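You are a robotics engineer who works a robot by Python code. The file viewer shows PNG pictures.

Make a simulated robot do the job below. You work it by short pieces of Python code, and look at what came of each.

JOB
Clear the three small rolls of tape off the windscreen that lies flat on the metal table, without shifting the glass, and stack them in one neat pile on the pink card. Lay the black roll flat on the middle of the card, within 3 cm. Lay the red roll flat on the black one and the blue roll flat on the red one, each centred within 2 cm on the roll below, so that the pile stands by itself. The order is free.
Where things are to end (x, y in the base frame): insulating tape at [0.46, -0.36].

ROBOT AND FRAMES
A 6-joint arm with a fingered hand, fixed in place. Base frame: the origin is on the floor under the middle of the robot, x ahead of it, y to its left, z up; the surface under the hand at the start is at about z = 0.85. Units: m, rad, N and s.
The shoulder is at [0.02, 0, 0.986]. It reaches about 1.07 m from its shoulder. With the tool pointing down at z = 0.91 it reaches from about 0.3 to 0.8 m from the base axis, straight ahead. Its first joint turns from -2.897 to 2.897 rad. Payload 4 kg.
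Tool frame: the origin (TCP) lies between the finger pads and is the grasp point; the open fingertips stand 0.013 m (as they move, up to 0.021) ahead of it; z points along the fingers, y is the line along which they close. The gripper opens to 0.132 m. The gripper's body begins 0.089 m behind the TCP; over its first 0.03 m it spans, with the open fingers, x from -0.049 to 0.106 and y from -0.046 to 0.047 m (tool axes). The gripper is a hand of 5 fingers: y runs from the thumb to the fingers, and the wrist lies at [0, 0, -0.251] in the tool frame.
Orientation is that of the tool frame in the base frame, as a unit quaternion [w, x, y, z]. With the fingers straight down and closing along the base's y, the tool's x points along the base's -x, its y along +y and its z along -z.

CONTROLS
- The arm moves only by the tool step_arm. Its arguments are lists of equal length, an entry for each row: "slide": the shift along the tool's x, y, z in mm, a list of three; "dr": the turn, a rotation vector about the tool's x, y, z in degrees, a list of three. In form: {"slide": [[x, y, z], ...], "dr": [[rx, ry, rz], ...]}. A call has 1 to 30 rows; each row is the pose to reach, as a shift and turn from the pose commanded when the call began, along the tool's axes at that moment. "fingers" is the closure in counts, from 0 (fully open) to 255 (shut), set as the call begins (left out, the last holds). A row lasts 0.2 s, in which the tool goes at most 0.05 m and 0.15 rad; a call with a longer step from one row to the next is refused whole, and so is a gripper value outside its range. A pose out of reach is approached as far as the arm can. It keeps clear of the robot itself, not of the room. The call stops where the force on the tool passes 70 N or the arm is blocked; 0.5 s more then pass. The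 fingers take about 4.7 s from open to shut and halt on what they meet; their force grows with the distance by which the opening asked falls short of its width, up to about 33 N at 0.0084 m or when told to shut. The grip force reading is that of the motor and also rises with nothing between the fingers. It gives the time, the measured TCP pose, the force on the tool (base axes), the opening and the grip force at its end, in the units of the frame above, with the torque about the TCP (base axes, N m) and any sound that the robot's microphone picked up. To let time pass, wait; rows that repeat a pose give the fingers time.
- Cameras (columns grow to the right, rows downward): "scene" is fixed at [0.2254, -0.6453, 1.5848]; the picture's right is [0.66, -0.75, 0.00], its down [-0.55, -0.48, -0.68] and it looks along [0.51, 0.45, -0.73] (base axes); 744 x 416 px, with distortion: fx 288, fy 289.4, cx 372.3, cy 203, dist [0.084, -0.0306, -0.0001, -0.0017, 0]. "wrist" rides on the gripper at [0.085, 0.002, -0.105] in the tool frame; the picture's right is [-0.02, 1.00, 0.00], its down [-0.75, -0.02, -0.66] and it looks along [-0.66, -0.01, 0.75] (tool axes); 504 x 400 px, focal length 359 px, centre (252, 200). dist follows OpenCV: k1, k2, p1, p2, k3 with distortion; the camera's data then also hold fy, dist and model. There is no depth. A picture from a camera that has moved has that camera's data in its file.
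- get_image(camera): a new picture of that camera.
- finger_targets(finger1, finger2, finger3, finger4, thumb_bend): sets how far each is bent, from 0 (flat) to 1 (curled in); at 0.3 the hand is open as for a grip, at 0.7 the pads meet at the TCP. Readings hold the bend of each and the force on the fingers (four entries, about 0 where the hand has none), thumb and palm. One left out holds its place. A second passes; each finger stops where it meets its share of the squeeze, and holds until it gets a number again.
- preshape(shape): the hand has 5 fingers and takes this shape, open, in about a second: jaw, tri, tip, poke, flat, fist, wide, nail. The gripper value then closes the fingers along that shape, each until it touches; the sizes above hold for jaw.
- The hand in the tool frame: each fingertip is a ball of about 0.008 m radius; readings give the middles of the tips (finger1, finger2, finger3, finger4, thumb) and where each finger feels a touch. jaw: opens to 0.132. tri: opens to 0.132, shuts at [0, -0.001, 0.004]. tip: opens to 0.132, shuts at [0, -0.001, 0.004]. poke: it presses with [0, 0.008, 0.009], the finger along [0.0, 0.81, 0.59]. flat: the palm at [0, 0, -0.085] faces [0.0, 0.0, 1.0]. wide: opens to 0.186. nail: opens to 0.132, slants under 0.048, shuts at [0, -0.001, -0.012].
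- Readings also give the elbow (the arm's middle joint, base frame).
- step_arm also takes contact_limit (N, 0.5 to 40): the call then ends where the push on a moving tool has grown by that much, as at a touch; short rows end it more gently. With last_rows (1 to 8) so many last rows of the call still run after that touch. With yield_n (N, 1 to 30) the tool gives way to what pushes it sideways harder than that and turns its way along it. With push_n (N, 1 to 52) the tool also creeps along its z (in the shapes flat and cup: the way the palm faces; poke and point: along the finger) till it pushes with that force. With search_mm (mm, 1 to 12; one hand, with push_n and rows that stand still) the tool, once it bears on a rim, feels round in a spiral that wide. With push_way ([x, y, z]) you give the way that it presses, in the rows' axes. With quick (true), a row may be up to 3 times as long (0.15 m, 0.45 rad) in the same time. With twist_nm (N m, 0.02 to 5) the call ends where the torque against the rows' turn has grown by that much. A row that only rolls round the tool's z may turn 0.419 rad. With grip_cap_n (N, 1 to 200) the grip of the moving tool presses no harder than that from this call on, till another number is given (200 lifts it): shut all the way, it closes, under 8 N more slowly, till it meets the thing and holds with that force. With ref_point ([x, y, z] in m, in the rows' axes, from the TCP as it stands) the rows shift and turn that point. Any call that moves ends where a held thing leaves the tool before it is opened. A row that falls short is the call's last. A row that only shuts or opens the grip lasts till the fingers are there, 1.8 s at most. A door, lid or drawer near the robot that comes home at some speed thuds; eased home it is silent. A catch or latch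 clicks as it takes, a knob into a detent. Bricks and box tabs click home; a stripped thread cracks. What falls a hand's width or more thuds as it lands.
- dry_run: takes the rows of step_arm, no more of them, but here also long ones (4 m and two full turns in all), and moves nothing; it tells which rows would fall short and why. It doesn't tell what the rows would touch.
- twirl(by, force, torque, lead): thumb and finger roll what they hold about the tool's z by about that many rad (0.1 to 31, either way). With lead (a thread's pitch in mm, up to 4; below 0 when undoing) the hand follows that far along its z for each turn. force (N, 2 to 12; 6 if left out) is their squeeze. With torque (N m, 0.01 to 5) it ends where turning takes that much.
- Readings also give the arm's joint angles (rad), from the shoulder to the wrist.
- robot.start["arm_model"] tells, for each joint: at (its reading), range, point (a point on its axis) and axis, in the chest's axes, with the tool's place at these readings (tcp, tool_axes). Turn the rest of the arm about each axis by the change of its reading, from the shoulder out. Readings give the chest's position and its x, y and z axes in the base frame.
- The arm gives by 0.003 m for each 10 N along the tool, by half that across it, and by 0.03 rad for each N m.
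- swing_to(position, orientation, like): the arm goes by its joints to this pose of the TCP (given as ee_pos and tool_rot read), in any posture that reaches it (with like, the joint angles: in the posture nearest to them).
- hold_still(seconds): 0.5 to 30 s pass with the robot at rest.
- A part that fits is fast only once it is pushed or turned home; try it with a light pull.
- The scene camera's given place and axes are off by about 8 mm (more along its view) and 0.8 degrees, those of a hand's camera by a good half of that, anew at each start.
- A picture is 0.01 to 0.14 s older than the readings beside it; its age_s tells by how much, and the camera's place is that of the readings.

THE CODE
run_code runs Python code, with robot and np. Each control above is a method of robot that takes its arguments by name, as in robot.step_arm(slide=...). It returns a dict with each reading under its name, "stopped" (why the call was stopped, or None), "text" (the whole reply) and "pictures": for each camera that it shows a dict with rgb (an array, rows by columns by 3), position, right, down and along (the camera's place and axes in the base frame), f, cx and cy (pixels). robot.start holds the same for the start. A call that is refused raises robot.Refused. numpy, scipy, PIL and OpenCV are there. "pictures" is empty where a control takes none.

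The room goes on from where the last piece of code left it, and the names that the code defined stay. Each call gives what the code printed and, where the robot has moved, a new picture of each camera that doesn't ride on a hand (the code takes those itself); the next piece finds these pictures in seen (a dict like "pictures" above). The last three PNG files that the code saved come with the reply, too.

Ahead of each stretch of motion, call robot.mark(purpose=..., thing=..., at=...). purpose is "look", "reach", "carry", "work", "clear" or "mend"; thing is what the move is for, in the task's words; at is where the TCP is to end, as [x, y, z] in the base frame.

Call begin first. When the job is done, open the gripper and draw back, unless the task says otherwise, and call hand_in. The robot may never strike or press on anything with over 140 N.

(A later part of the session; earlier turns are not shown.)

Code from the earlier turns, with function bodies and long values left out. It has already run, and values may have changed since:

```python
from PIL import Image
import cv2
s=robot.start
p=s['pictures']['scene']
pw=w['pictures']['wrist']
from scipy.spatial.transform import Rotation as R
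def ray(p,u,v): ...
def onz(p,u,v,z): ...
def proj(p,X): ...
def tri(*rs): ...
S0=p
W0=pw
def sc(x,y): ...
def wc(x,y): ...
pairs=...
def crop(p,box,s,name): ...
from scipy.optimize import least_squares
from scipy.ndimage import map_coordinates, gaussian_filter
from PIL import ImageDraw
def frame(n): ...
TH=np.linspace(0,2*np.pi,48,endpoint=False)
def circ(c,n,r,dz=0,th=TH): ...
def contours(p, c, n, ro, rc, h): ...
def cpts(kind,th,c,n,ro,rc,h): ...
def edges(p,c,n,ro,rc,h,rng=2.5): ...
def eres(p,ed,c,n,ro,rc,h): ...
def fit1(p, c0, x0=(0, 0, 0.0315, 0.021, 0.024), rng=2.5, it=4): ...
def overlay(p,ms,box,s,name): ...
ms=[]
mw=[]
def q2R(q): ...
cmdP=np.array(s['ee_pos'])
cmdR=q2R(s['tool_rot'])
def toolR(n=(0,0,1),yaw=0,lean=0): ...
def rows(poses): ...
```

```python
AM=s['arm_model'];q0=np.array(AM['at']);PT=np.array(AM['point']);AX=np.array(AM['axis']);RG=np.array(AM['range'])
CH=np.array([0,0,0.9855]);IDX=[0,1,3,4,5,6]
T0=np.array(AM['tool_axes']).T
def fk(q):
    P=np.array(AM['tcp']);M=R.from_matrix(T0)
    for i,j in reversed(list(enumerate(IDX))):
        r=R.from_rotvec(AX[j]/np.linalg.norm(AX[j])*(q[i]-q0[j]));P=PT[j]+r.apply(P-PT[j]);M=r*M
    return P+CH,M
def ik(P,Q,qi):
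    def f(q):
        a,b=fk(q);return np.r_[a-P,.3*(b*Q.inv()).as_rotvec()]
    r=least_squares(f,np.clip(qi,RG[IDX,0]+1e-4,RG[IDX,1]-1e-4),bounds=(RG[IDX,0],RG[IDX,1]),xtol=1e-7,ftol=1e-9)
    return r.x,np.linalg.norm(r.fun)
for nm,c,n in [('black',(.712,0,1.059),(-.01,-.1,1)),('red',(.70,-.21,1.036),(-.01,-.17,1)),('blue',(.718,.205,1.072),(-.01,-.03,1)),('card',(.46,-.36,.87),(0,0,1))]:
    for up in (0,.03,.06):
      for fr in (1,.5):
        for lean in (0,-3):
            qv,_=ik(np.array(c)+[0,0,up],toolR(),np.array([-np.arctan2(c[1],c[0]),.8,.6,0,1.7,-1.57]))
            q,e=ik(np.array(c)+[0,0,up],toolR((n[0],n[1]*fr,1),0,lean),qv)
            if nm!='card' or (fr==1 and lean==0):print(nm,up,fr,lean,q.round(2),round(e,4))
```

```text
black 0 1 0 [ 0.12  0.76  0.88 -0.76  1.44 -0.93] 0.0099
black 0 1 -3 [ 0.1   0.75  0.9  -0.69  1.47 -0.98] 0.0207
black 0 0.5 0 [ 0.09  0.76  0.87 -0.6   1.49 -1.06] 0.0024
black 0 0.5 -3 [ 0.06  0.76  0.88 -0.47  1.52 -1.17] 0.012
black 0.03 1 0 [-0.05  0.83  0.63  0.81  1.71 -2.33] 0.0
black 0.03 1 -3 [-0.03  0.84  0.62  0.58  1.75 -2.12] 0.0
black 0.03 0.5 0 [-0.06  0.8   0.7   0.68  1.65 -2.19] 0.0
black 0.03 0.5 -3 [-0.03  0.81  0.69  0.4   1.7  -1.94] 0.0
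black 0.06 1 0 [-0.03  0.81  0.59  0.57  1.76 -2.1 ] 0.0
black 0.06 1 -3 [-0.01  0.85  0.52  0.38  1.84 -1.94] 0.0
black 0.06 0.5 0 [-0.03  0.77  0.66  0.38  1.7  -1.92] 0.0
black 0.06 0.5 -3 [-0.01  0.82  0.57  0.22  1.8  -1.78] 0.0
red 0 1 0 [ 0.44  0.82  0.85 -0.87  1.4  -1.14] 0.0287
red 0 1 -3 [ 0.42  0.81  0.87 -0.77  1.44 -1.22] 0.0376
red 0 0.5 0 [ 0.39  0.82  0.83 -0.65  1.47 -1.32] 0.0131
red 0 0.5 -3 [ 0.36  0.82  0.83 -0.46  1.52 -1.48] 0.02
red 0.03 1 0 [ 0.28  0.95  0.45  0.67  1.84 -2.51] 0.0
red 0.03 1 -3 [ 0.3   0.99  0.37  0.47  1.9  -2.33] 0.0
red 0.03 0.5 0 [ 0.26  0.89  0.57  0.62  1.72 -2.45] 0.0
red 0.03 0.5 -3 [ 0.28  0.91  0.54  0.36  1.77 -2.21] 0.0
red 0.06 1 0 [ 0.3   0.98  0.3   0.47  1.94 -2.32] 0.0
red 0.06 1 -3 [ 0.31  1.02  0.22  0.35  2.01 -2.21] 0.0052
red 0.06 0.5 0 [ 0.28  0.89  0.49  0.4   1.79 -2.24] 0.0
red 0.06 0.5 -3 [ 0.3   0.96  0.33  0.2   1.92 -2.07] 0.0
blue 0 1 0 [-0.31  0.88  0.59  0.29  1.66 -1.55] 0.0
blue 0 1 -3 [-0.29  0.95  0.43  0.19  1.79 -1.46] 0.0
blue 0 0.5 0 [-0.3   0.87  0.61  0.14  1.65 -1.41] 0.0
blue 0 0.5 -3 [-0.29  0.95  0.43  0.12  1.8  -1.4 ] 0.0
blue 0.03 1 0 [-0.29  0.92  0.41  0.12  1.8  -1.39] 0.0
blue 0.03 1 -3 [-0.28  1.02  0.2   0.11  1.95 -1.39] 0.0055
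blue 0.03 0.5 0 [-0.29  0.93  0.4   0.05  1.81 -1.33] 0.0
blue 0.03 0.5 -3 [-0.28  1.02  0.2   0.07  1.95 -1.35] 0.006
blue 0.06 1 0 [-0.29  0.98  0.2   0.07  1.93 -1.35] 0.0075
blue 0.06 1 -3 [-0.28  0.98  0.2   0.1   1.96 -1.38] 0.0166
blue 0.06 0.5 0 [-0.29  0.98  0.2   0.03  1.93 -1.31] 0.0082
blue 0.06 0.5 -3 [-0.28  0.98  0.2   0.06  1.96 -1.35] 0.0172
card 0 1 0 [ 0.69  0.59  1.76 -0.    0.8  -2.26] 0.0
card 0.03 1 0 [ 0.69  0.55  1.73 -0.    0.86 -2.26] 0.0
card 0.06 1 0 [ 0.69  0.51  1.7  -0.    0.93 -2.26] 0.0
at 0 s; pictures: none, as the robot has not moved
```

```python
from scipy.interpolate import BSpline
RD=R.from_matrix(np.diag([-1.,1,-1]))
def pose(w):
    P=np.array(w[:3],float);yaw,lean,side=np.radians(w[3:6]);az=np.arctan2(P[1],P[0]-.02)
    return P,R.from_rotvec([0,0,az])*R.from_rotvec([side,0,0])*R.from_rotvec([0,-lean,0])*R.from_rotvec([0,0,yaw-az])*RD
def path(W,vmax=.042,wmax=.125,acc=3,dec=4,nmin=3):
    # smooth B-spline with W as control points; soft start and stop
    W=np.array(W,float);k=min(3,len(W)-1)
    t=np.r_[[0]*k,np.linspace(0,1,len(W)-k+1),[1]*k];sp=BSpline(t,W,k)
    u=np.linspace(0,1,200);ps=[pose(w) for w in sp(u)]
    d=np.array([max(np.linalg.norm(b[0]-a[0])/vmax,(a[1].inv()*b[1]).magnitude()/wmax) for a,b in zip(ps,ps[1:])])
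    L=np.r_[0,np.cumsum(d)]
    for n in range(nmin,31):
        i=np.arange(n)+.5;v=np.minimum(1,np.minimum(i/acc,(n-i)/dec))
        if v.sum()>=L[-1]:break
    return sp(np.interp(np.cumsum(v)/v.sum()*L[-1],L,u))
cmdP=np.array([.3633,-.1069,1.2866]);cmdR=R.from_matrix(T0)
cur=np.r_[cmdP,0,0,0];last=s
def check(ws):
    q=np.array(last['joint angles'])[IDX]
    for w in ws:
        q,e=ik(*pose(w),q);print(w.round(3),q.round(2),round(e,4))
    print(robot.dry_run(**rows([pose(w) for w in ws]))['text'])
def go(ws,**kw):
    global cmdP,cmdR,cur,last
    r=robot.step_arm(**rows([pose(w) for w in ws]),**kw);last=r
    if r['stopped']:
        cmdP=np.array(r['ee_pos']);cmdR=q2R(r['tool_rot']);cur=np.r_[cmdP,ws[-1][3:]]
    else:
        cmdP,cmdR=pose(ws[-1]);cur=np.array(ws[-1])
    print(r['text']);print('stopped',r['stopped'],'err mm',(np.array(r['ee_pos'])-cmdP)*1000,'deg',np.degrees((q2R(r['tool_rot'])*cmdR.inv()).as_rotvec()))
    return r
def wrist(name='w.png'):
    p=robot.get_image(camera='wrist')['pictures']['wrist']
    Image.fromarray(p['rgb']).resize((1260,1000),Image.BICUBIC).save(name);return p
ws=path([cur,[.52,-.06,1.24,30,2,0],[.67,-.01,1.165,56,3,0],[.703,-.002,1.118,60,0,0]])
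check(ws)
```

```text
[ 0.37  -0.105  1.285  1.189  0.079  0.   ] [ 0.29 -0.05  1.47  0.    1.72 -1.88] 0.0
[ 0.388 -0.099  1.279  4.757  0.311  0.   ] [ 0.26 -0.02  1.45  0.    1.7  -1.92] 0.0
[ 0.42  -0.09   1.268 10.704  0.678  0.   ] [ 0.22  0.04  1.42  0.    1.67 -1.98] 0.0
[ 0.458 -0.078  1.255 17.762  1.077  0.   ] [ 0.18  0.1   1.37  0.    1.64 -2.06] 0.0
[ 0.495 -0.066  1.24  24.65   1.414  0.   ] [ 0.14  0.18  1.32  0.    1.62 -2.14] 0.0
[ 0.532 -0.055  1.225 31.362  1.678  0.   ] [ 0.11  0.25  1.26  0.    1.6  -2.23] 0.0
[ 0.569 -0.043  1.208 37.88   1.848  0.   ] [ 0.08  0.33  1.19  0.    1.59 -2.31] 0.0
[ 0.605 -0.032  1.189 44.17   1.889  0.   ] [ 0.05  0.42  1.11  0.    1.58 -2.4 ] 0.0
[ 0.64  -0.021  1.169 50.159  1.742  0.   ] [ 0.03  0.51  1.01  0.    1.59 -2.48] 0.0
[ 0.67  -0.012  1.15  55.019  1.355  0.   ] [ 0.02  0.6   0.91  0.    1.61 -2.55] 0.0
[ 0.689 -0.006  1.133 58.09   0.801  0.   ] [ 0.01  0.66  0.83  0.    1.63 -2.59] 0.0
[ 0.7   -0.003  1.122 59.601  0.249  0.   ] [ 0.    0.71  0.79  0.    1.64 -2.62] 0.0
[ 0.703 -0.002  1.118 60.     0.     0.   ] [ 0.    0.72  0.77  0.    1.65 -2.62] 0.0
every row is in reach
fingertips at the last pose, as now bent (base frame): [[0.621, 0.005, 1.113], [0.633, 0.025, 1.113], [0.645, 0.046, 1.113], [0.656, 0.066, 1.113], [0.769, -0.04, 1.115]]
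at 0 s; pictures: scene
```

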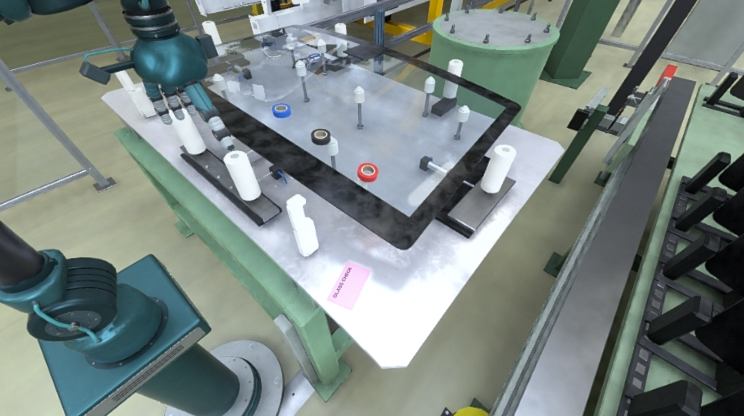

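```python
robot.mark(purpose='reach',thing='black roll of tape',at=[.708,0,1.064])
r=robot.preshape(shape='tri');print(r['text'])
r1=go(ws,fingers=75)
W1=wrist();S1=robot.get_image(camera='scene')['pictures']['scene'];crop(S1,(220,0,440,200),6,'a.png')
```

```text
clock: 0.9
ee_pos: [0.3634, -0.1071, 1.2865]
tool_rot: [-0.001, 0.0, 1.0, 0.0]
contact_force: [0.0, -0.4, 0.7]
ft_torque: [-0.01, 0.0, 0.01]
finger_gap: 0.132
gripper_force: 0.1
shape: tri
bend: [0.05, 0.3, 0.3, 0.05, 0.28]
finger forces: [0.1, 0.0, 0.0, 0.0, 0.1, 0.1]
fingertips: [[0.0348, 0.0974, -0.0081], [0.0126, 0.0742, 0.0048], [-0.0121, 0.0732, 0.0046], [-0.0344, 0.0975, -0.0076], [0.0002, -0.0764, 0.003]]
joint angles: [0.302, -0.061, 0.0, 1.473, -0.007, 1.728, -1.866]
elbow: [0.0324, -0.0031, 1.4431]
chest position: [0.0005, -0.001, 0.9846]
chest axes: [[1.0, 0.0, 0.0], [0.0, 1.0, 0.0], [0.0, 0.0, 1.0]]
clock: 3.9
ee_pos: [0.7014, -0.0027, 1.1183]
tool_rot: [0.002, -0.501, 0.866, -0.001]
contact_force: [0.1, -0.2, -0.7]
ft_torque: [0.04, -0.02, -0.02]
finger_gap: 0.093
gripper_force: 0.1
shape: tri
bend: [0.01, 0.42, 0.42, 0.01, 0.42]
finger forces: [0.1, 0.1, 0.1, 0.0, 0.1, 0.0]
fingertips: [[0.0345, 0.1014, -0.0119], [0.0122, 0.0546, 0.0057], [-0.0118, 0.0542, 0.0053], [-0.0345, 0.1023, -0.012], [-0.0004, -0.0569, 0.003]]
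joint angles: [0.005, 0.712, 0.0, 0.785, -0.01, 1.641, -2.615]
elbow: [0.3495, -0.0031, 1.3048]
joints allow a turn about the tool's z of: [5.76, -0.524]
chest position: [0.0005, -0.001, 0.9846]
chest axes: [[1.0, 0.0, 0.0], [0.0, 1.0, 0.0], [0.0, 0.0, 1.0]]
stopped None err mm [-1.6 -0.7  0.3] deg [ 0.0153 -0.2557  0.1006]
at 4 s; pictures: scene, w.png, a.png
```

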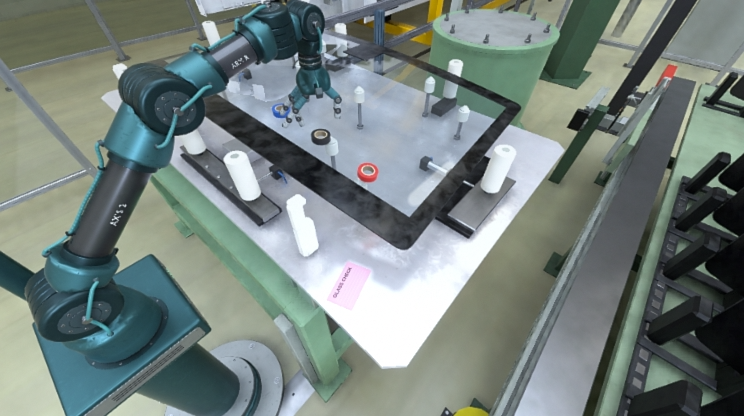

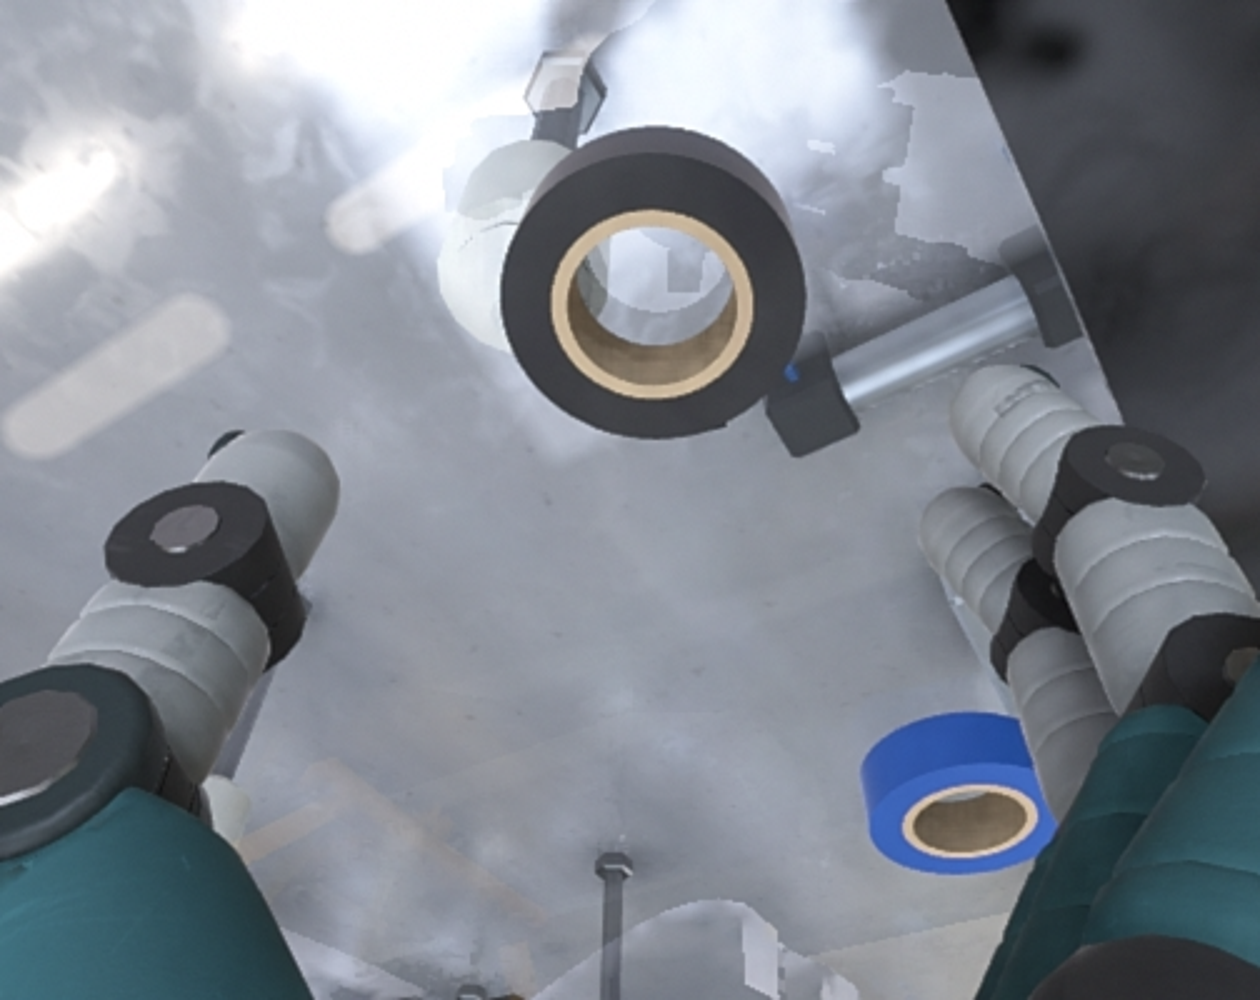

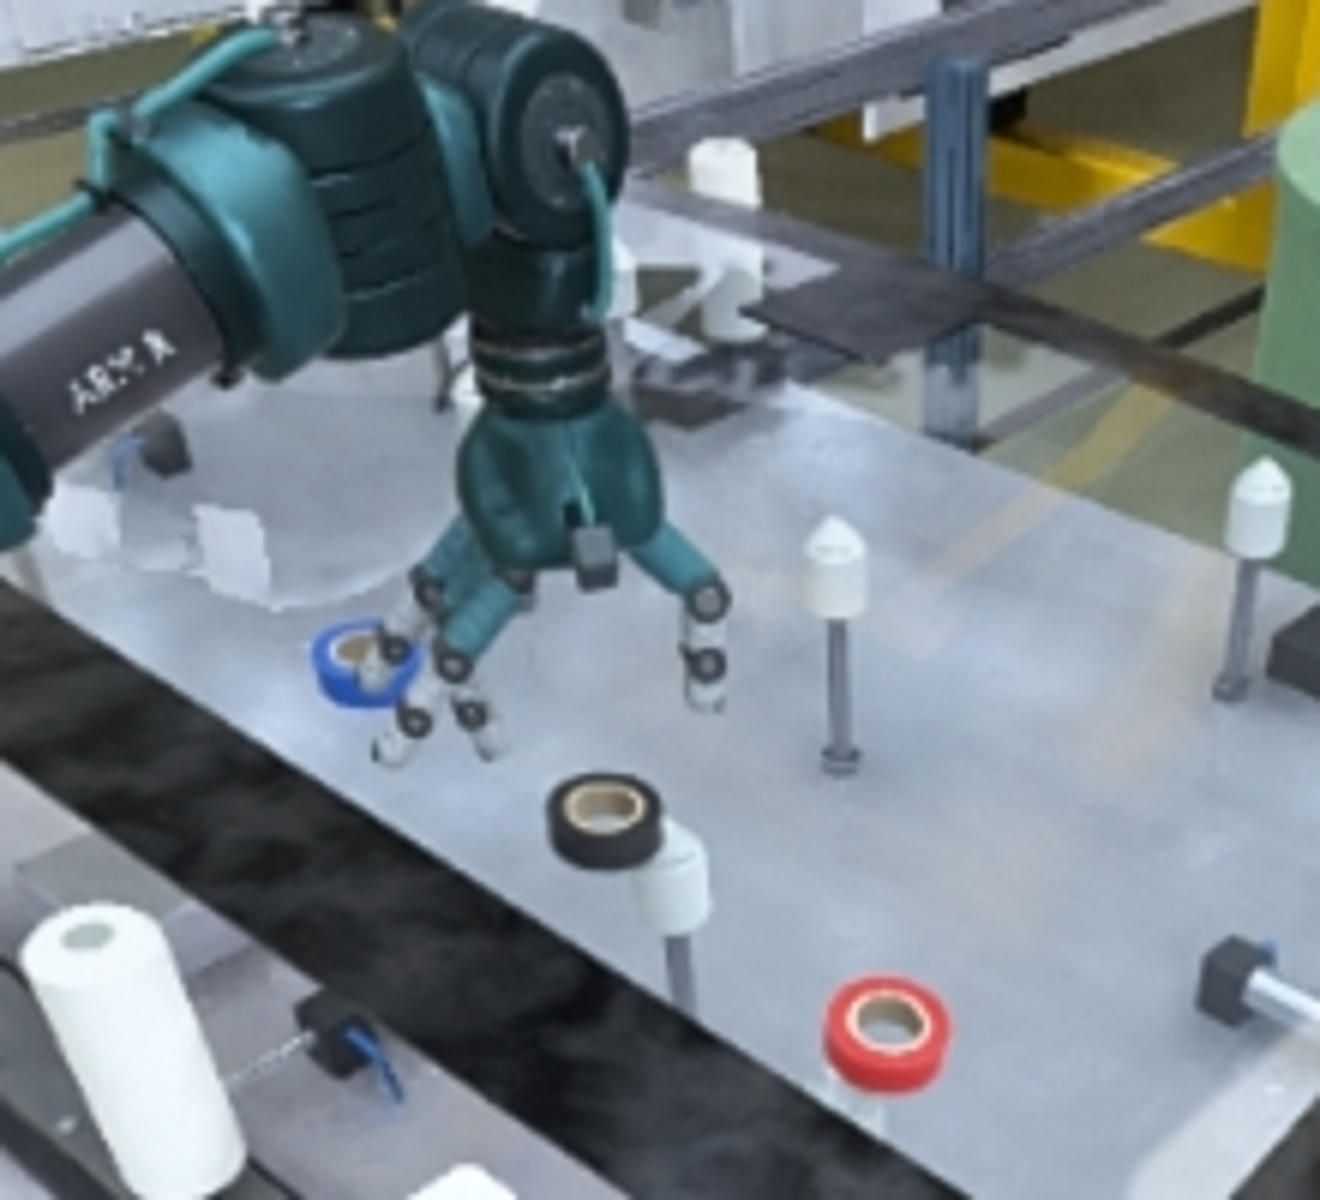

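```python
def adj(p,x):
    # camera correction in the camera's own axes
    M=np.stack([p['right'],p['down'],p['along']],1);M2=M@R.from_rotvec(x[3:]).as_matrix()
    q=dict(p);q['position']=np.array(p['position'])+M@x[:3];q['right'],q['down'],q['along']=M2.T;return q
def tipw(r,i): return np.array(r['ee_pos'])+q2R(r['tool_rot']).apply(r['fingertips'][i])
def w25(x,y): return (x/2.5-.5,y/2.5-.5)
m=fit1(W1,onz(W1,*w25(653,303),1.055),x0=(0,-.1,.0305,.0205,.019),rng=4,it=5);print(m);mb1=m[0]
m=fit1(W1,onz(W1,*w25(970,821),1.07),x0=(0,-.03,.0305,.0205,.019),rng=3,it=5);print(m);mu1=m[0]
overlay(W1,[mb1,mu1],(180,30,450,360),4,'w.png')
OBS=[('red',S0,edges(S0,*ms[0],rng=1.5)),('black',S0,edges(S0,*ms[1],rng=1.5)),('blue',S0,edges(S0,*ms[2],rng=1.5)),
('red',W0,edges(W0,*mw[0],rng=1.5)),('black',W0,edges(W0,*mw[1],rng=1.5)),('black',W1,edges(W1,*mb1,rng=1.5)),('blue',W1,edges(W1,*mu1,rng=1.5))]
PTS={k:[(S0,sc(*a)),(W0,wc(*b))] for k,(a,b) in pairs.items() if k not in('red','black','stop')}
s6=lambda x,y,x0=220,y0=0:(x0+x/6-.5,y0+y/6-.5)
KN=[(S1,tipw(r1,4),s6(703,697),1),(S1,tipw(r1,1),s6(492,743),1),(S1,tipw(r1,0),s6(390,752),1),(S1,tipw(r1,3),s6(372,678),1),
(S0,tipw(s,4),s6(1003,862,60),1.5),(S0,tipw(s,0),s6(645,722,60),1.5),(S0,tipw(s,1),s6(720,693,60),1.5),
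(W1,tipw(r1,4),w25(283,485),4),(W1,tipw(r1,1),w25(1008,418),4),(W1,tipw(r1,2),w25(972,537),4)]
for p_,X,uv,_ in KN: print(proj(p_,X)[0]-uv)
ROLL={'red':[.70,-.21,1.036,0,-.17,.03,.019],'black':[.71,0,1.057,0,-.1,.03,.019],'blue':[.718,.205,1.07,0,-.03,.03,.019]}
XS=np.zeros(6);XW=np.zeros(6)
def cam(p): return adj(p,XS if 'dist' in p else XW)
def BA():
    global XS,XW,RC,PP
    names=list(ROLL);pn=list(PTS)
    x0=np.r_[XS,XW,.0205,0,0,np.concatenate([ROLL[k] for k in names]),np.concatenate([tri(*[ray(cam(p),*uv) for p,uv in PTS[k]])[0] for k in pn])]
    o=15+7*len(names)
    def f(x):
        C=lambda p:adj(p,x[:6] if 'dist' in p else x[6:12])
        res=[x[:3]/[.005,.005,.008],x[3:6]/.01,x[6:9]/[.003,.003,.0045],x[9:12]/.006,x[13:15]/.3]
        for k,p,ed in OBS:
            v=x[15+7*names.index(k):][:7]
            b=np.concatenate([np.full(len(e[1]),x[13] if e[0]=='core' else x[14]) for e in ed])
            res.append((eres(C(p),ed,v[:3],[v[3],v[4],1],v[5],x[12],v[6])+b)/1.5)
        for i,k in enumerate(pn):
            X=x[o+3*i:][:3]
            for p,uv in PTS[k]: res.append((proj(C(p),X)[0]-uv)/.7)
            if k in('c1','c2','c3','c4'): res.append([(X[2]-.8505)/.004])
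        for p,X,uv,sg in KN: res.append((proj(C(p),X)[0]-uv)/sg)
        return np.concatenate(res)
    r=least_squares(f,x0,x_scale=.003,loss='soft_l1',f_scale=1.5);x=r.x
    sd=np.sqrt(np.diag(np.linalg.inv(r.jac.T@r.jac)))
    XS,XW,RC=x[:6],x[6:12],x[12]
    print('cost',r.cost,'XS',XS,'XW',XW,'sd',sd[6:12],x[12:15])
    for i,k in enumerate(names): ROLL[k]=x[15+7*i:][:7];print(k,ROLL[k],sd[15+7*i:][:3])
    PP={k:x[o+3*i:][:3] for i,k in enumerate(pn)};print(PP);print('card',np.mean([PP[k] for k in('c1','c2','c3','c4')],0))
    print([(proj(cam(p),X)[0]-uv).round(1) for p,X,uv,_ in KN])
BA()
```

```text
((array([0.7036, 0.0053, 1.0558]), [np.float64(0.009282851169964058), np.float64(-0.10143817159165236), 1], np.float64(0.031680835147819046), np.float64(0.021010275634359157), np.float64(0.019654546529752306)), np.float64(0.18867244730177304), 89)
((array([0.7053, 0.2138, 1.0705]), [np.float64(-0.002250240783408384), np.float64(-0.06480555431703867), 1], np.float64(0.03149630866508912), np.float64(0.021316556412093735), np.float64(0.02013034421551487)), np.float64(0.5618922822741689), 91)
[-2.7502  0.8683]
[-3.4481  2.604 ]
[-3.2108  2.6373]
[-3.6502  2.4912]
[-6.7476  5.3688]
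[-9.5808  4.3973]
[-9.4019  4.5105]
[-4.1477 -6.9512]
[  4.2364 -17.0453]
[  2.4383 -14.017 ]
cost 14.985046054372951 XS [-0.0024  0.0097 -0.0156  0.0011 -0.0018 -0.0084] XW [ 0.0005 -0.0037 -0.0017  0.0047 -0.0025 -0.0075] sd [0.001  0.001  0.0016 0.003  0.0028 0.005 ] [ 0.0202  0.3552 -0.0922]
red [ 0.6944 -0.2114  1.0332 -0.0021 -0.1625  0.0304  0.0195] [0.002  0.0015 0.0018]
black [ 0.7    -0.0012  1.0589  0.0033 -0.0932  0.0309  0.0188] [0.0009 0.0012 0.0016]
blue [ 0.7005  0.1997  1.0726 -0.0025 -0.0563  0.0307  0.0192] [0.0009 0.003  0.002 ]
{'post': array([0.4538, 0.0842, 1.0671]), 'c1': array([ 0.5093, -0.2993,  0.8484]), 'c2': array([ 0.5324, -0.3686,  0.8498]), 'c3': array([ 0.4123, -0.4081,  0.8512]), 'c4': array([ 0.3893, -0.3385,  0.8496]), 'pin': array([1.0433, 0.1531, 1.046 ]), 'pinb': array([1.0437, 0.1572, 0.86  ]), 'pin2': array([ 1.2672, -0.2149,  1.0053]), 'pin2b': array([ 1.2695, -0.2153,  0.8581])}
card [ 0.4608 -0.3536  0.8498]
[array([-0. , -0.7]), array([-0.1,  0.5]), array([0.6, 0.3]), array([0.2, 0.5]), array([0.6, 0.6]), array([-0.5,  0.2]), array([-0.9,  0.6]), array([-2.7,  3.4]), array([ 2. , -3.4]), array([ 0.4, -2.2])]
at 4 s; pictures: w.png
```

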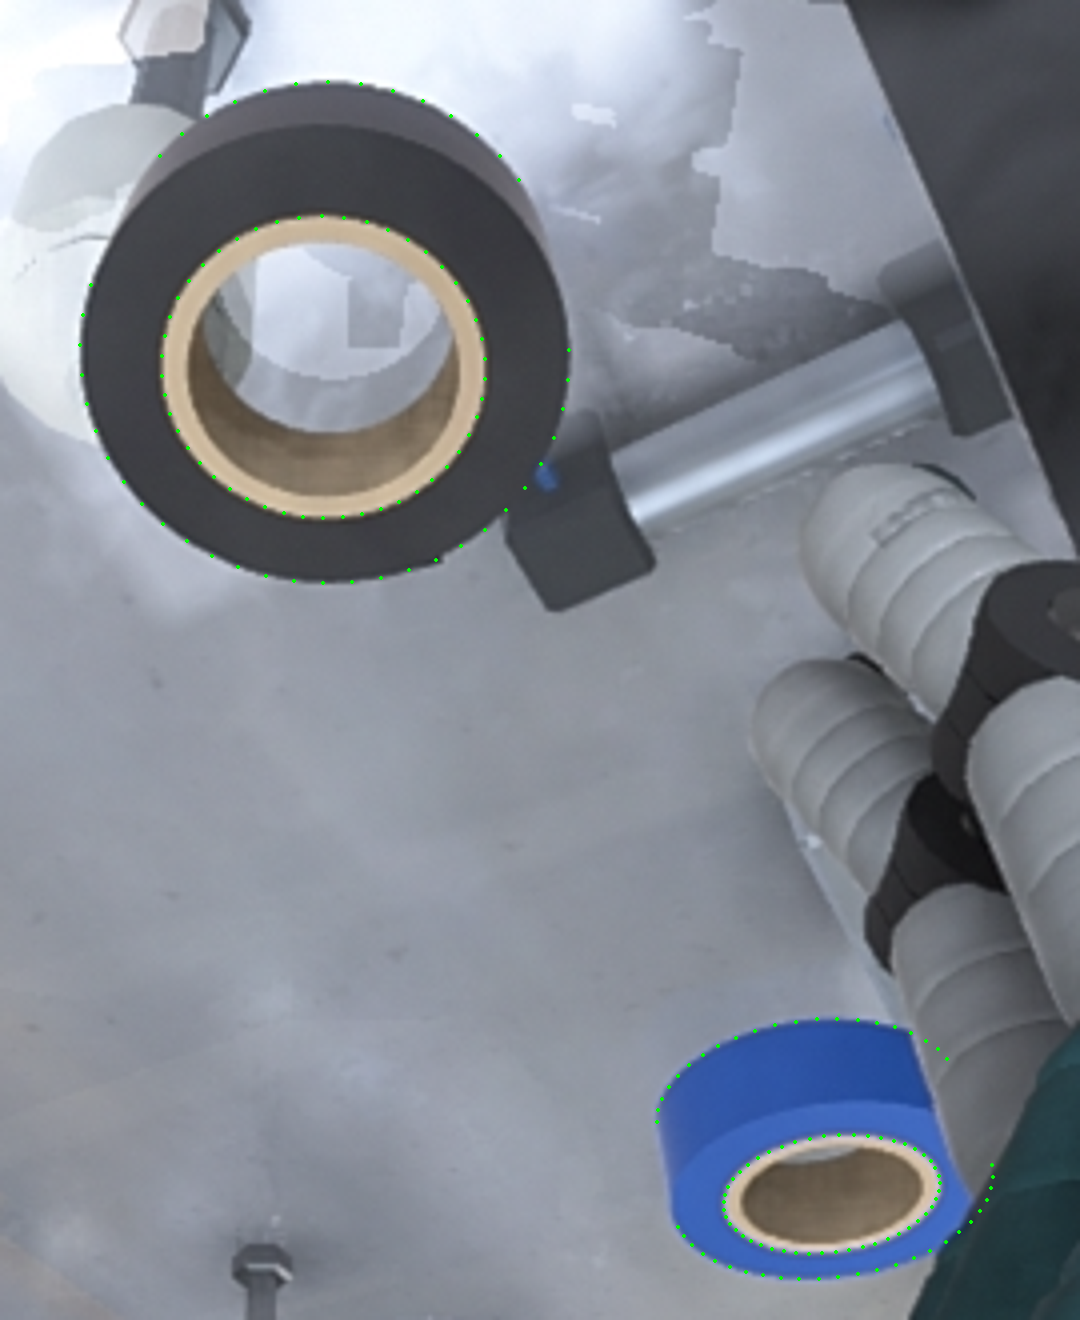

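```python
ws=path([cur,[.702,-.001,1.085,60,-3,0],[.7012,-.0002,1.0563,60,-4,0]],vmax=.012,acc=1,dec=2)
d=robot.dry_run(**rows([pose(w) for w in ws]))['text'];print(d)
assert d.startswith('every row')
robot.mark(purpose='reach',thing='black roll of tape',at=ws[-1][:3].round(3).tolist())
r2=go(ws,fingers=104,contact_limit=4,grip_cap_n=10)
W2=wrist()
def model(k):
    v=ROLL[k];return (np.array(v[:3]),[v[3],v[4],1],v[5],RC,v[6])
def tiph(r,k):
    c,n,ro,rc,h=model(k);n=frame(n)[2]
    for i in (1,2,4):
        d=tipw(r,i)-c;print('tip',i,'height over base',round(d@n+h,4),'gap',round(np.linalg.norm(d-n*(d@n))-ro-.008,4))
tiph(r2,'black')
overlay(cam(W2),[model('black')],(0,0,504,400),2,'w.png')
```

```text
every row is in reach
fingertips at the last pose, as now bent (base frame): [[0.596, 0.021, 1.076], [0.648, 0.017, 1.055], [0.66, 0.038, 1.054], [0.631, 0.081, 1.073], [0.75, -0.028, 1.05]]
clock: 6.9
ee_pos: [0.7029, 0.0004, 1.0571]
tool_rot: [-0.029, -0.499, 0.866, 0.017]
contact_force: [-0.2, -0.3, -0.1]
ft_torque: [0.0, 0.0, -0.04]
finger_gap: 0.0788
gripper_force: 0.1
shape: tri
bend: [0.01, 0.46, 0.46, 0.01, 0.46]
finger forces: [0.0, 0.0, 0.0, 0.1, 0.1, 0.0]
fingertips: [[0.0345, 0.1014, -0.0119], [0.0122, 0.0473, 0.0048], [-0.0121, 0.0472, 0.0051], [-0.0345, 0.1023, -0.012], [0.0001, -0.0498, 0.003]]
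joint angles: [0.003, 0.747, 0.0, 0.892, -0.021, 1.567, -2.601]
elbow: [0.3594, -0.0007, 1.2932]
joints allow a turn about the tool's z of: [5.934, -0.698]
chest position: [0.0005, -0.001, 0.9846]
chest axes: [[1.0, 0.0, 0.0], [0.0, 1.0, 0.0], [0.0, 0.0, 1.0]]
stopped None err mm [1.7 0.6 0.8] deg [ 0.0209 -0.1475 -0.0986]
tip 1 height over base 0.0139 gap 0.0078
tip 2 height over base 0.0109 gap 0.0088
tip 4 height over base 0.0135 gap 0.0127
at 7 s; pictures: scene, w.png
```

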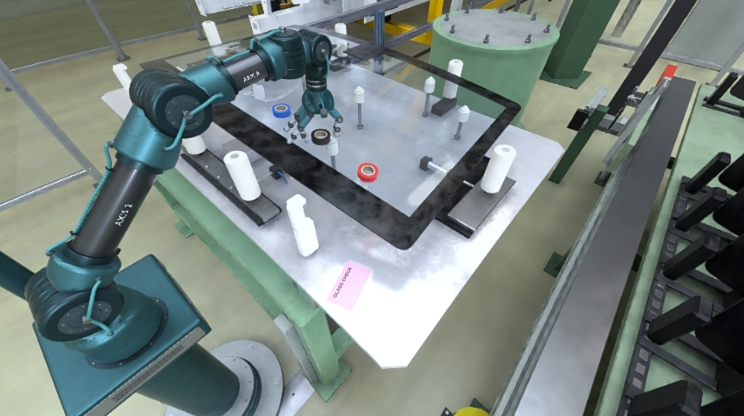

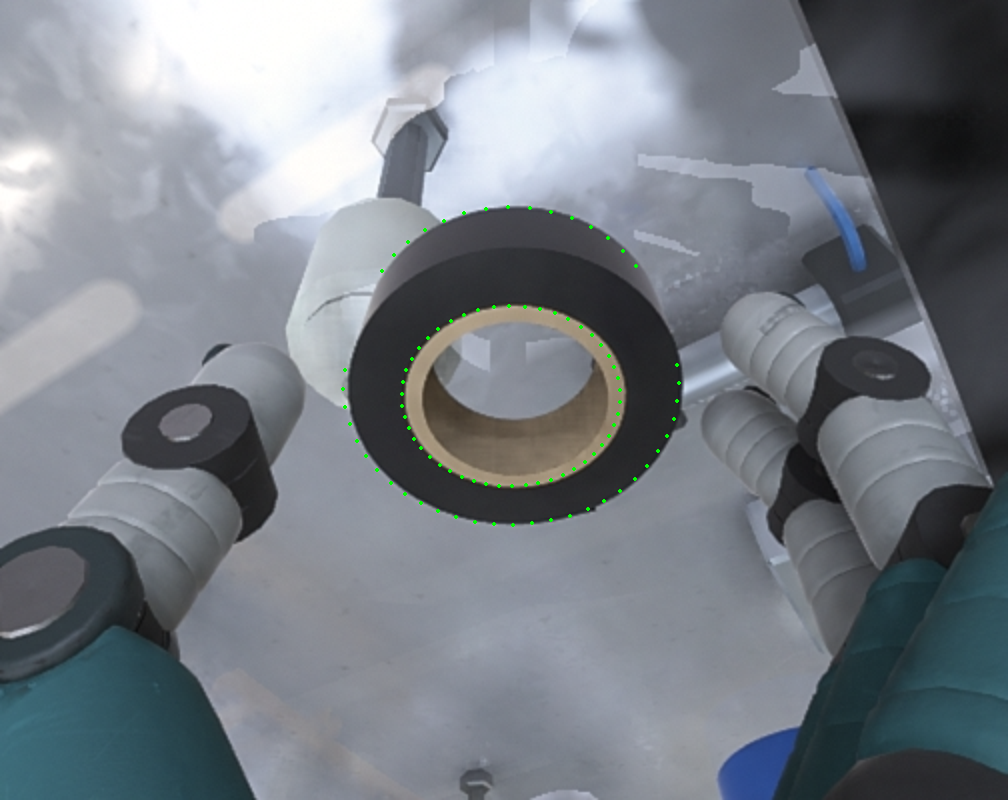

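```python
r3=go([cur],fingers=255,grip_cap_n=10)
W3=wrist();tiph(r3,'black')
```

```text
clock: 8.9
ee_pos: [0.7028, 0.0004, 1.0572]
tool_rot: [-0.029, -0.499, 0.866, 0.017]
contact_force: [0.0, 0.4, 0.0]
mean force: [-0.14, 0.07, -0.18]
ft_torque: [-0.04, 0.01, -0.03]
finger_gap: 0.0541
gripper_force: 9.9
shape: tri
bend: [0.11, 0.55, 0.55, 0.11, 0.52]
finger forces: [0.0, 4.9, 4.6, 0.0, 9.4, 0.0]
fingertips: [[0.0352, 0.0921, -0.0045], [0.0123, 0.0325, 0.0052], [-0.0114, 0.0333, 0.005], [-0.0347, 0.0927, -0.0041], [0.0002, -0.04, 0.003]]
touch: [-, [0.0096, 0.0268, 0.0047], [-0.0092, 0.027, 0.005], -, [0.0014, -0.0319, 0.003]]
joint angles: [0.003, 0.747, 0.0, 0.894, -0.021, 1.567, -2.601]
elbow: [0.3578, -0.0025, 1.2933]
joints allow a turn about the tool's z of: [5.934, -0.698]
chest position: [0.0005, -0.001, 0.9846]
chest axes: [[1.0, 0.0, 0.0], [0.0, 1.0, 0.0], [0.0, 0.0, 1.0]]
stopped None err mm [1.6 0.6 0.9] deg [ 0.0209 -0.1475 -0.0986]
tip 1 height over base 0.0135 gap -0.0064
tip 2 height over base 0.011 gap -0.0044
tip 4 height over base 0.0137 gap 0.0028
at 9 s; pictures: scene, w.png
```

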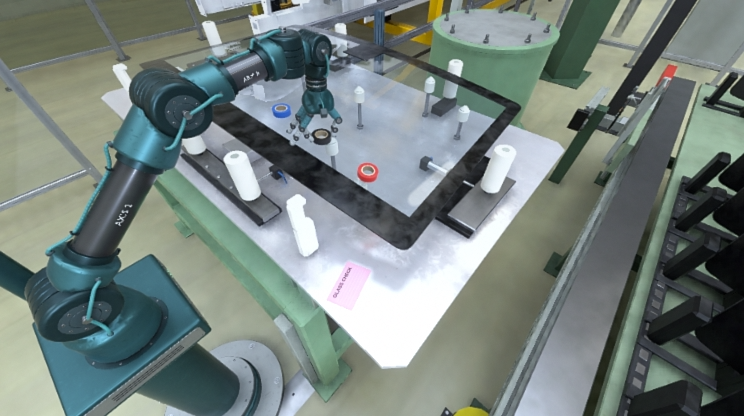

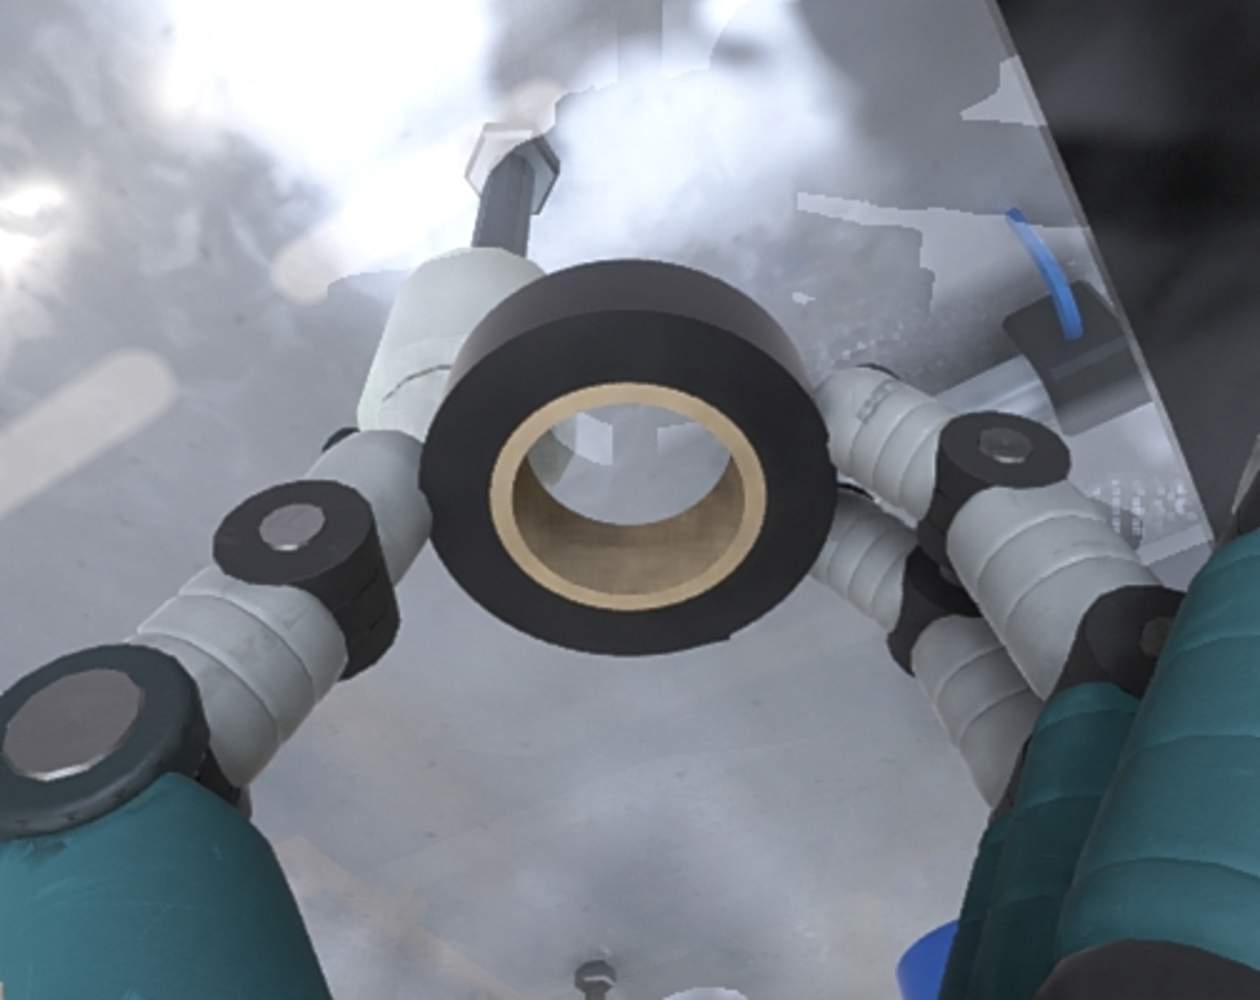

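```python
def fitpose(p,k,c0,n0,rngs=(8,5,3,2,1.5)):
    _,_,ro,rc,h=model(k);p=cam(p);x=np.r_[c0,n0[0]/n0[2],n0[1]/n0[2]]
    un=lambda x:(x[:3],[x[3],x[4],1],ro,rc,h)
    for g in rngs:
        ed=edges(p,*un(x),rng=g)
        r=least_squares(lambda x:eres(p,ed,*un(x)),x,loss='soft_l1',f_scale=.3,x_scale=[.001,.001,.001,.03,.03]);x=r.x
    print('fit',k,x,'rms',r.fun.std().round(2),len(r.fun));return un(x),ed
m,ed=fitpose(W2,'black',*model('black')[:2]);OBS.append(('black',W2,ed));BA()
def inhand(p,r,k,g=None):
    Q=q2R(r['tool_rot']);P=np.array(r['ee_pos'])
    c0,n0=model(k)[:2] if g is None else (P+Q.apply(g[0]),Q.apply(g[1]))
    m,_=fitpose(p,k,c0,n0);g=(Q.inv().apply(m[0]-P),Q.inv().apply(frame(m[1])[2]));print('in hand',g);return g
G=inhand(W3,r3,'black')
def placew(G,top,yaw):
    a=least_squares(lambda a:pose(np.r_[top,yaw,a])[1].apply(G[1])[:2],[0,0]).x
    return np.r_[np.array(top)-pose(np.r_[top,yaw,a])[1].apply(G[0]),yaw,a]
TG=np.array([.46,-.356])
wp=placew(G,np.r_[TG,.8505+.019],30);print(wp)
HP=np.array([[x,y,z] for x in(-.045,0,.045) for y,z in((.11,-.005),(.1,.006),(.085,-.04),(.06,-.08))]+[[0,-.07,0],[0,-.08,-.05],[0,0,.02],[.03,0,.02],[-.03,0,.02],[0,-.045,.015],[0,.04,.015],[.11,0,-.09],[-.085,0,-.1]]+[[x,y,-.1] for x in(-.05,.05) for y in(-.05,.05)])
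def glassz(y): return 1.04+.093*y-.13*y*y
def clear(ws):
    out=[]
    for w in ws:
        P,Q=pose(w);X=P+Q.apply(HP)
        def box(lo,hi): return np.linalg.norm(np.maximum(0,np.maximum(np.array(lo)-X,X-np.array(hi))),axis=1).min()
        gl=np.hypot(np.maximum(0,.555-X[:,0]),np.where(X[:,0]<.555,abs(X[:,2]-glassz(X[:,1])),X[:,2]-glassz(X[:,1]))).min()
        out.append([box([.42,-.215,.85],[.5,-.16,1.08]),box([.42,.05,.85],[.49,.12,1.07]),gl])
    print(np.array(out).T.round(3))
def carry(wp,ups,zc=1.135):
    return path([cur,*ups,[.53,-.29,zc,42,0,0],[.465,-.372,zc-.025,33,0,0],np.r_[wp[0],wp[1]-.003,1.0,wp[3],wp[4]*.6,wp[5]*.4],wp+[0,0,.025,0,0,0]])
ws=carry(wp,[[.70,0,1.105,60,-2,0],[.665,-.06,1.135,56,0,0]])
check(ws);clear(ws)
```

```text
fit black [ 0.6993 -0.001   1.0592  0.0029 -0.0996] rms 0.32 92
cost 19.24873595954421 XS [-0.005   0.0127 -0.0129  0.0041 -0.0014 -0.0014] XW [-0.0005 -0.0028 -0.0018  0.007   0.0016  0.0012] sd [0.0009 0.0009 0.0015 0.0015 0.0023 0.0029] [ 0.0201  0.3872 -0.0579]
red [ 0.6929 -0.2107  1.0329  0.0011 -0.1704  0.0303  0.0195] [0.0018 0.0015 0.0016]
black [ 0.6999 -0.0012  1.06    0.013  -0.0971  0.0307  0.0189] [0.0009 0.0011 0.0012]
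blue [ 0.7013  0.1992  1.074   0.0062 -0.0583  0.0306  0.0191] [0.0008 0.0028 0.0018]
{'post': array([0.455 , 0.0859, 1.0681]), 'c1': array([ 0.5076, -0.2961,  0.8481]), 'c2': array([ 0.5303, -0.3652,  0.8491]), 'c3': array([ 0.4103, -0.404 ,  0.8506]), 'c4': array([ 0.3876, -0.3346,  0.8493]), 'pin': array([1.044 , 0.152 , 1.0473]), 'pinb': array([1.0456, 0.1584, 0.8603]), 'pin2': array([ 1.2659, -0.2163,  1.0033]), 'pin2b': array([ 1.2691, -0.2155,  0.8556])}
card [ 0.4589 -0.35    0.8493]
[array([-0. , -0.7]), array([-0. ,  0.7]), array([0.6, 0.6]), array([0.1, 0.8]), array([0.9, 0.5]), array([-0.6,  0.6]), array([-1.,  1.]), array([-1.7,  3.1]), array([ 2.5, -6.3]), array([ 1.2, -4.8])]
fit black [ 0.7018 -0.0024  1.0602  0.0132 -0.1011] rms 0.34 91
in hand (array([ 0.003 , -0.0004, -0.0029]), array([ 0.1135, -0.0037, -0.9935]))
[ 0.4621 -0.3544  0.8663 30.     -2.1507 -6.1579]
[ 0.701 -0.     1.063 59.986 -3.719  0.   ] [ 0.    0.75  0.88  0.    1.58 -2.62] 0.0
[ 0.698 -0.004  1.083 59.741 -2.866  0.   ] [ 0.01  0.73  0.85  0.    1.61 -2.62] 0.0
[ 0.687 -0.023  1.108 58.526 -1.653  0.   ] [ 0.03  0.68  0.87  0.    1.62 -2.63] 0.0
[ 0.668 -0.055  1.122 56.437 -0.847  0.   ] [ 0.08  0.62  0.95  0.    1.59 -2.64] 0.0
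[ 0.647 -0.09   1.128 54.261 -0.442  0.   ] [ 0.14  0.57  1.03 -0.    1.55 -2.66] 0.0
[ 0.627 -0.125  1.132 52.088 -0.221  0.   ] [ 0.2   0.52  1.1  -0.    1.53 -2.68] 0.0
[ 0.606 -0.16   1.133 49.898 -0.097  0.   ] [ 0.27  0.49  1.15 -0.    1.51 -2.71] 0.0
[ 0.585 -0.195  1.134 47.668 -0.031  0.   ] [ 0.33  0.46  1.19 -0.    1.49 -2.73] 0.0
[ 0.564 -0.229  1.133 45.371 -0.005  0.   ] [ 0.4   0.44  1.23 -0.    1.47 -2.76] 0.0
[ 0.543 -0.264  1.131 42.955 -0.     0.   ] [ 0.47  0.43  1.25 -0.    1.46 -2.79] 0.0
[ 0.52  -0.297  1.127 40.316 -0.004 -0.008] [ 0.54  0.42  1.28  0.    1.44 -2.81] 0.0
[ 0.497 -0.329  1.117 37.318 -0.051 -0.098] [ 0.6   0.42  1.31  0.01  1.41 -2.83] 0.0
[ 0.477 -0.353  1.092 34.158 -0.269 -0.513] [ 0.65  0.42  1.38  0.04  1.35 -2.85] 0.0
[ 0.468 -0.36   1.054 32.038 -0.671 -1.328] [ 0.66  0.43  1.47  0.07  1.25 -2.86] 0.0
[ 0.464 -0.359  1.013 30.934 -1.082 -2.363] [ 0.65  0.45  1.55  0.1   1.16 -2.85] 0.0
[ 0.463 -0.358  0.972 30.355 -1.464 -3.537] [ 0.63  0.48  1.62  0.13  1.06 -2.84] 0.0
[ 0.462 -0.356  0.937 30.1   -1.776 -4.646] [ 0.62  0.52  1.66  0.14  0.99 -2.84] 0.0
[ 0.462 -0.355  0.912 30.018 -1.987 -5.475] [ 0.61  0.55  1.69  0.16  0.93 -2.83] 0.0
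[ 0.462 -0.355  0.896 30.001 -2.11  -5.985] [ 0.61  0.57  1.71  0.16  0.9  -2.83] 0.0
[ 0.462 -0.354  0.891 30.    -2.151 -6.158] [ 0.6   0.58  1.71  0.17  0.89 -2.82] 0.0
every row is in reach
fingertips at the last pose, as now bent (base frame): [[0.386, -0.291, 0.899], [0.435, -0.332, 0.888], [0.455, -0.32, 0.885], [0.447, -0.257, 0.891], [0.482, -0.389, 0.889]]
[[0.182 0.186 0.172 0.141 0.109 0.079 0.056 0.048 0.047 0.044 0.041 0.032
  0.027 0.027 0.027 0.025 0.023 0.022 0.022 0.021]
 [0.1   0.101 0.107 0.113 0.12  0.125 0.139 0.16  0.185 0.213 0.243 0.27
  0.288 0.292 0.292 0.29  0.288 0.287 0.287 0.286]
 [0.    0.02  0.047 0.065 0.075 0.082 0.088 0.094 0.098 0.101 0.104 0.104
  0.094 0.074 0.065 0.057 0.033 0.011 0.016 0.016]]
at 9 s; pictures: scene
```

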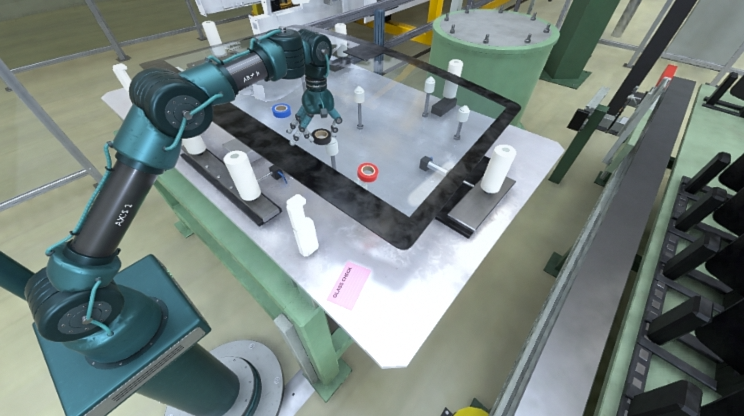

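```python
cW,cS=cam(W0),cam(S0)
for uv,z in [((391,78),.85),((417,78),.85),((433,110),.85),((321,236),1.06),((396,228),1.05),((333,293),1.07),((390,293),1.07)]: print(onz(cW,*wc(*uv),z))
for uv in [(500,866),(553,832),(480,850)]: print('S',onz(cS,*sc(*uv),.85))
for z in (.96,.97,.98,.99): print(z,onz(cS,*sc(885,838),z),onz(cW,*wc(66,343),z),onz(cS,*sc(800,785),z),onz(cW,*wc(160,334),z))
# the box on the far side of the hand
for uv in [(815,222),(900,208),(950,335),(895,352)]:
    o,d=ray(cS,*s6(*uv,60))
    for y in(-.012,.012):
        X=o+d*(s['ee_pos'][1]+y-o[1])/d[1];print(q2R(s['tool_rot']).inv().apply(X-s['ee_pos']),end=' ')
    print()
```

```text
[ 0.4338 -0.191   0.85  ]
[ 0.4342 -0.1724  0.85  ]
[ 0.4568 -0.1629  0.85  ]
[ 0.447  -0.2028  1.06  ]
[ 0.4485 -0.1661  1.05  ]
[ 0.4745 -0.1998  1.07  ]
[ 0.4751 -0.1701  1.07  ]
S [ 0.4354 -0.1864  0.85  ]
S [ 0.481  -0.1931  0.85  ]
S [ 0.4347 -0.1641  0.85  ]
0.96 [ 0.5784 -0.4272  0.96  ] [ 0.5822 -0.4371  0.96  ] [ 0.5744 -0.3584  0.96  ] [ 0.5756 -0.3649  0.96  ]
0.97 [ 0.5725 -0.4308  0.97  ] [ 0.5751 -0.4294  0.97  ] [ 0.5685 -0.3632  0.97  ] [ 0.5686 -0.3589  0.97  ]
0.98 [ 0.5665 -0.4344  0.98  ] [ 0.5679 -0.4217  0.98  ] [ 0.5627 -0.3679  0.98  ] [ 0.5616 -0.3529  0.98  ]
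0.99 [ 0.5606 -0.438   0.99  ] [ 0.5608 -0.414   0.99  ] [ 0.5568 -0.3726  0.99  ] [ 0.5546 -0.3468  0.99  ]
[-0.0431 -0.012  -0.1382] [-0.0521  0.012  -0.131 ] 
[-0.0651 -0.012  -0.1368] [-0.075   0.012  -0.1295] 
[-0.0655 -0.012  -0.106 ] [-0.0755  0.012  -0.0973] 
[-0.0496 -0.012  -0.1057] [-0.0588  0.012  -0.097 ]
at 9 s; pictures: none, as the robot has not moved
```

```python
TG=np.array([.46,-.355])
wp=placew(G,np.r_[TG,.8505+.019],33)
ws=carry(wp,[[.70,0,1.105,60,-2,0],[.665,-.06,1.135,56,0,0]])
d=robot.dry_run(**rows([pose(w) for w in ws]))['text'];assert d.startswith('every row'),d
robot.mark(purpose='carry',thing='black roll of tape',at=wp[:3].round(3).tolist())
r4=go(ws)
W4=wrist();G=inhand(W4,r4,'black',G)
Q=q2R(r4['tool_rot']);print(np.array(r4['ee_pos'])+Q.apply(G[0]),Q.apply(G[1]))
S4=robot.get_image(camera='scene')['pictures']['scene'];crop(S4,(240,150,460,350),6,'a.png')
```

```text
clock: 13.3
ee_pos: [0.4623, -0.3523, 0.8904]
tool_rot: [-0.053, -0.282, 0.958, -0.016]
contact_force: [1.0, 0.6, 0.5]
ft_torque: [0.0, -0.01, 0.0]
finger_gap: 0.0544
gripper_force: 10.6
shape: tri
bend: [0.16, 0.55, 0.55, 0.16, 0.52]
finger forces: [0.0, 5.0, 4.5, 0.0, 9.4, 0.0]
fingertips: [[0.035, 0.0863, -0.0002], [0.0123, 0.0325, 0.0052], [-0.0114, 0.0333, 0.005], [-0.0346, 0.0868, -0.0001], [0.0002, -0.04, 0.003]]
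touch: [-, [0.0096, 0.0271, 0.0049], [-0.0098, 0.0269, 0.0044], -, [0.0014, -0.0329, 0.0031]]
joint angles: [0.602, 0.574, 0.0, 1.723, 0.162, 0.881, -2.869]
elbow: [0.2514, -0.1622, 1.3441]
joints allow a turn about the tool's z of: [5.76, 0.0]
chest position: [0.0005, -0.001, 0.9846]
chest axes: [[1.0, 0.0, 0.0], [0.0, 1.0, 0.0], [0.0, 0.0, 1.0]]
stopped None err mm [ 0.2543  0.9678 -0.8718] deg [ 0.2573 -0.0372 -0.1056]
fit black [ 0.4624 -0.3538  0.8933  0.0032 -0.0047] rms 0.3 89
in hand (array([ 0.001 , -0.0014, -0.0028]), array([ 0.1104, -0.0064, -0.9939]))
[ 0.4624 -0.3538  0.8933] [ 0.0032 -0.0047  1.    ]
at 13 s; pictures: scene, w.png, a.png
```

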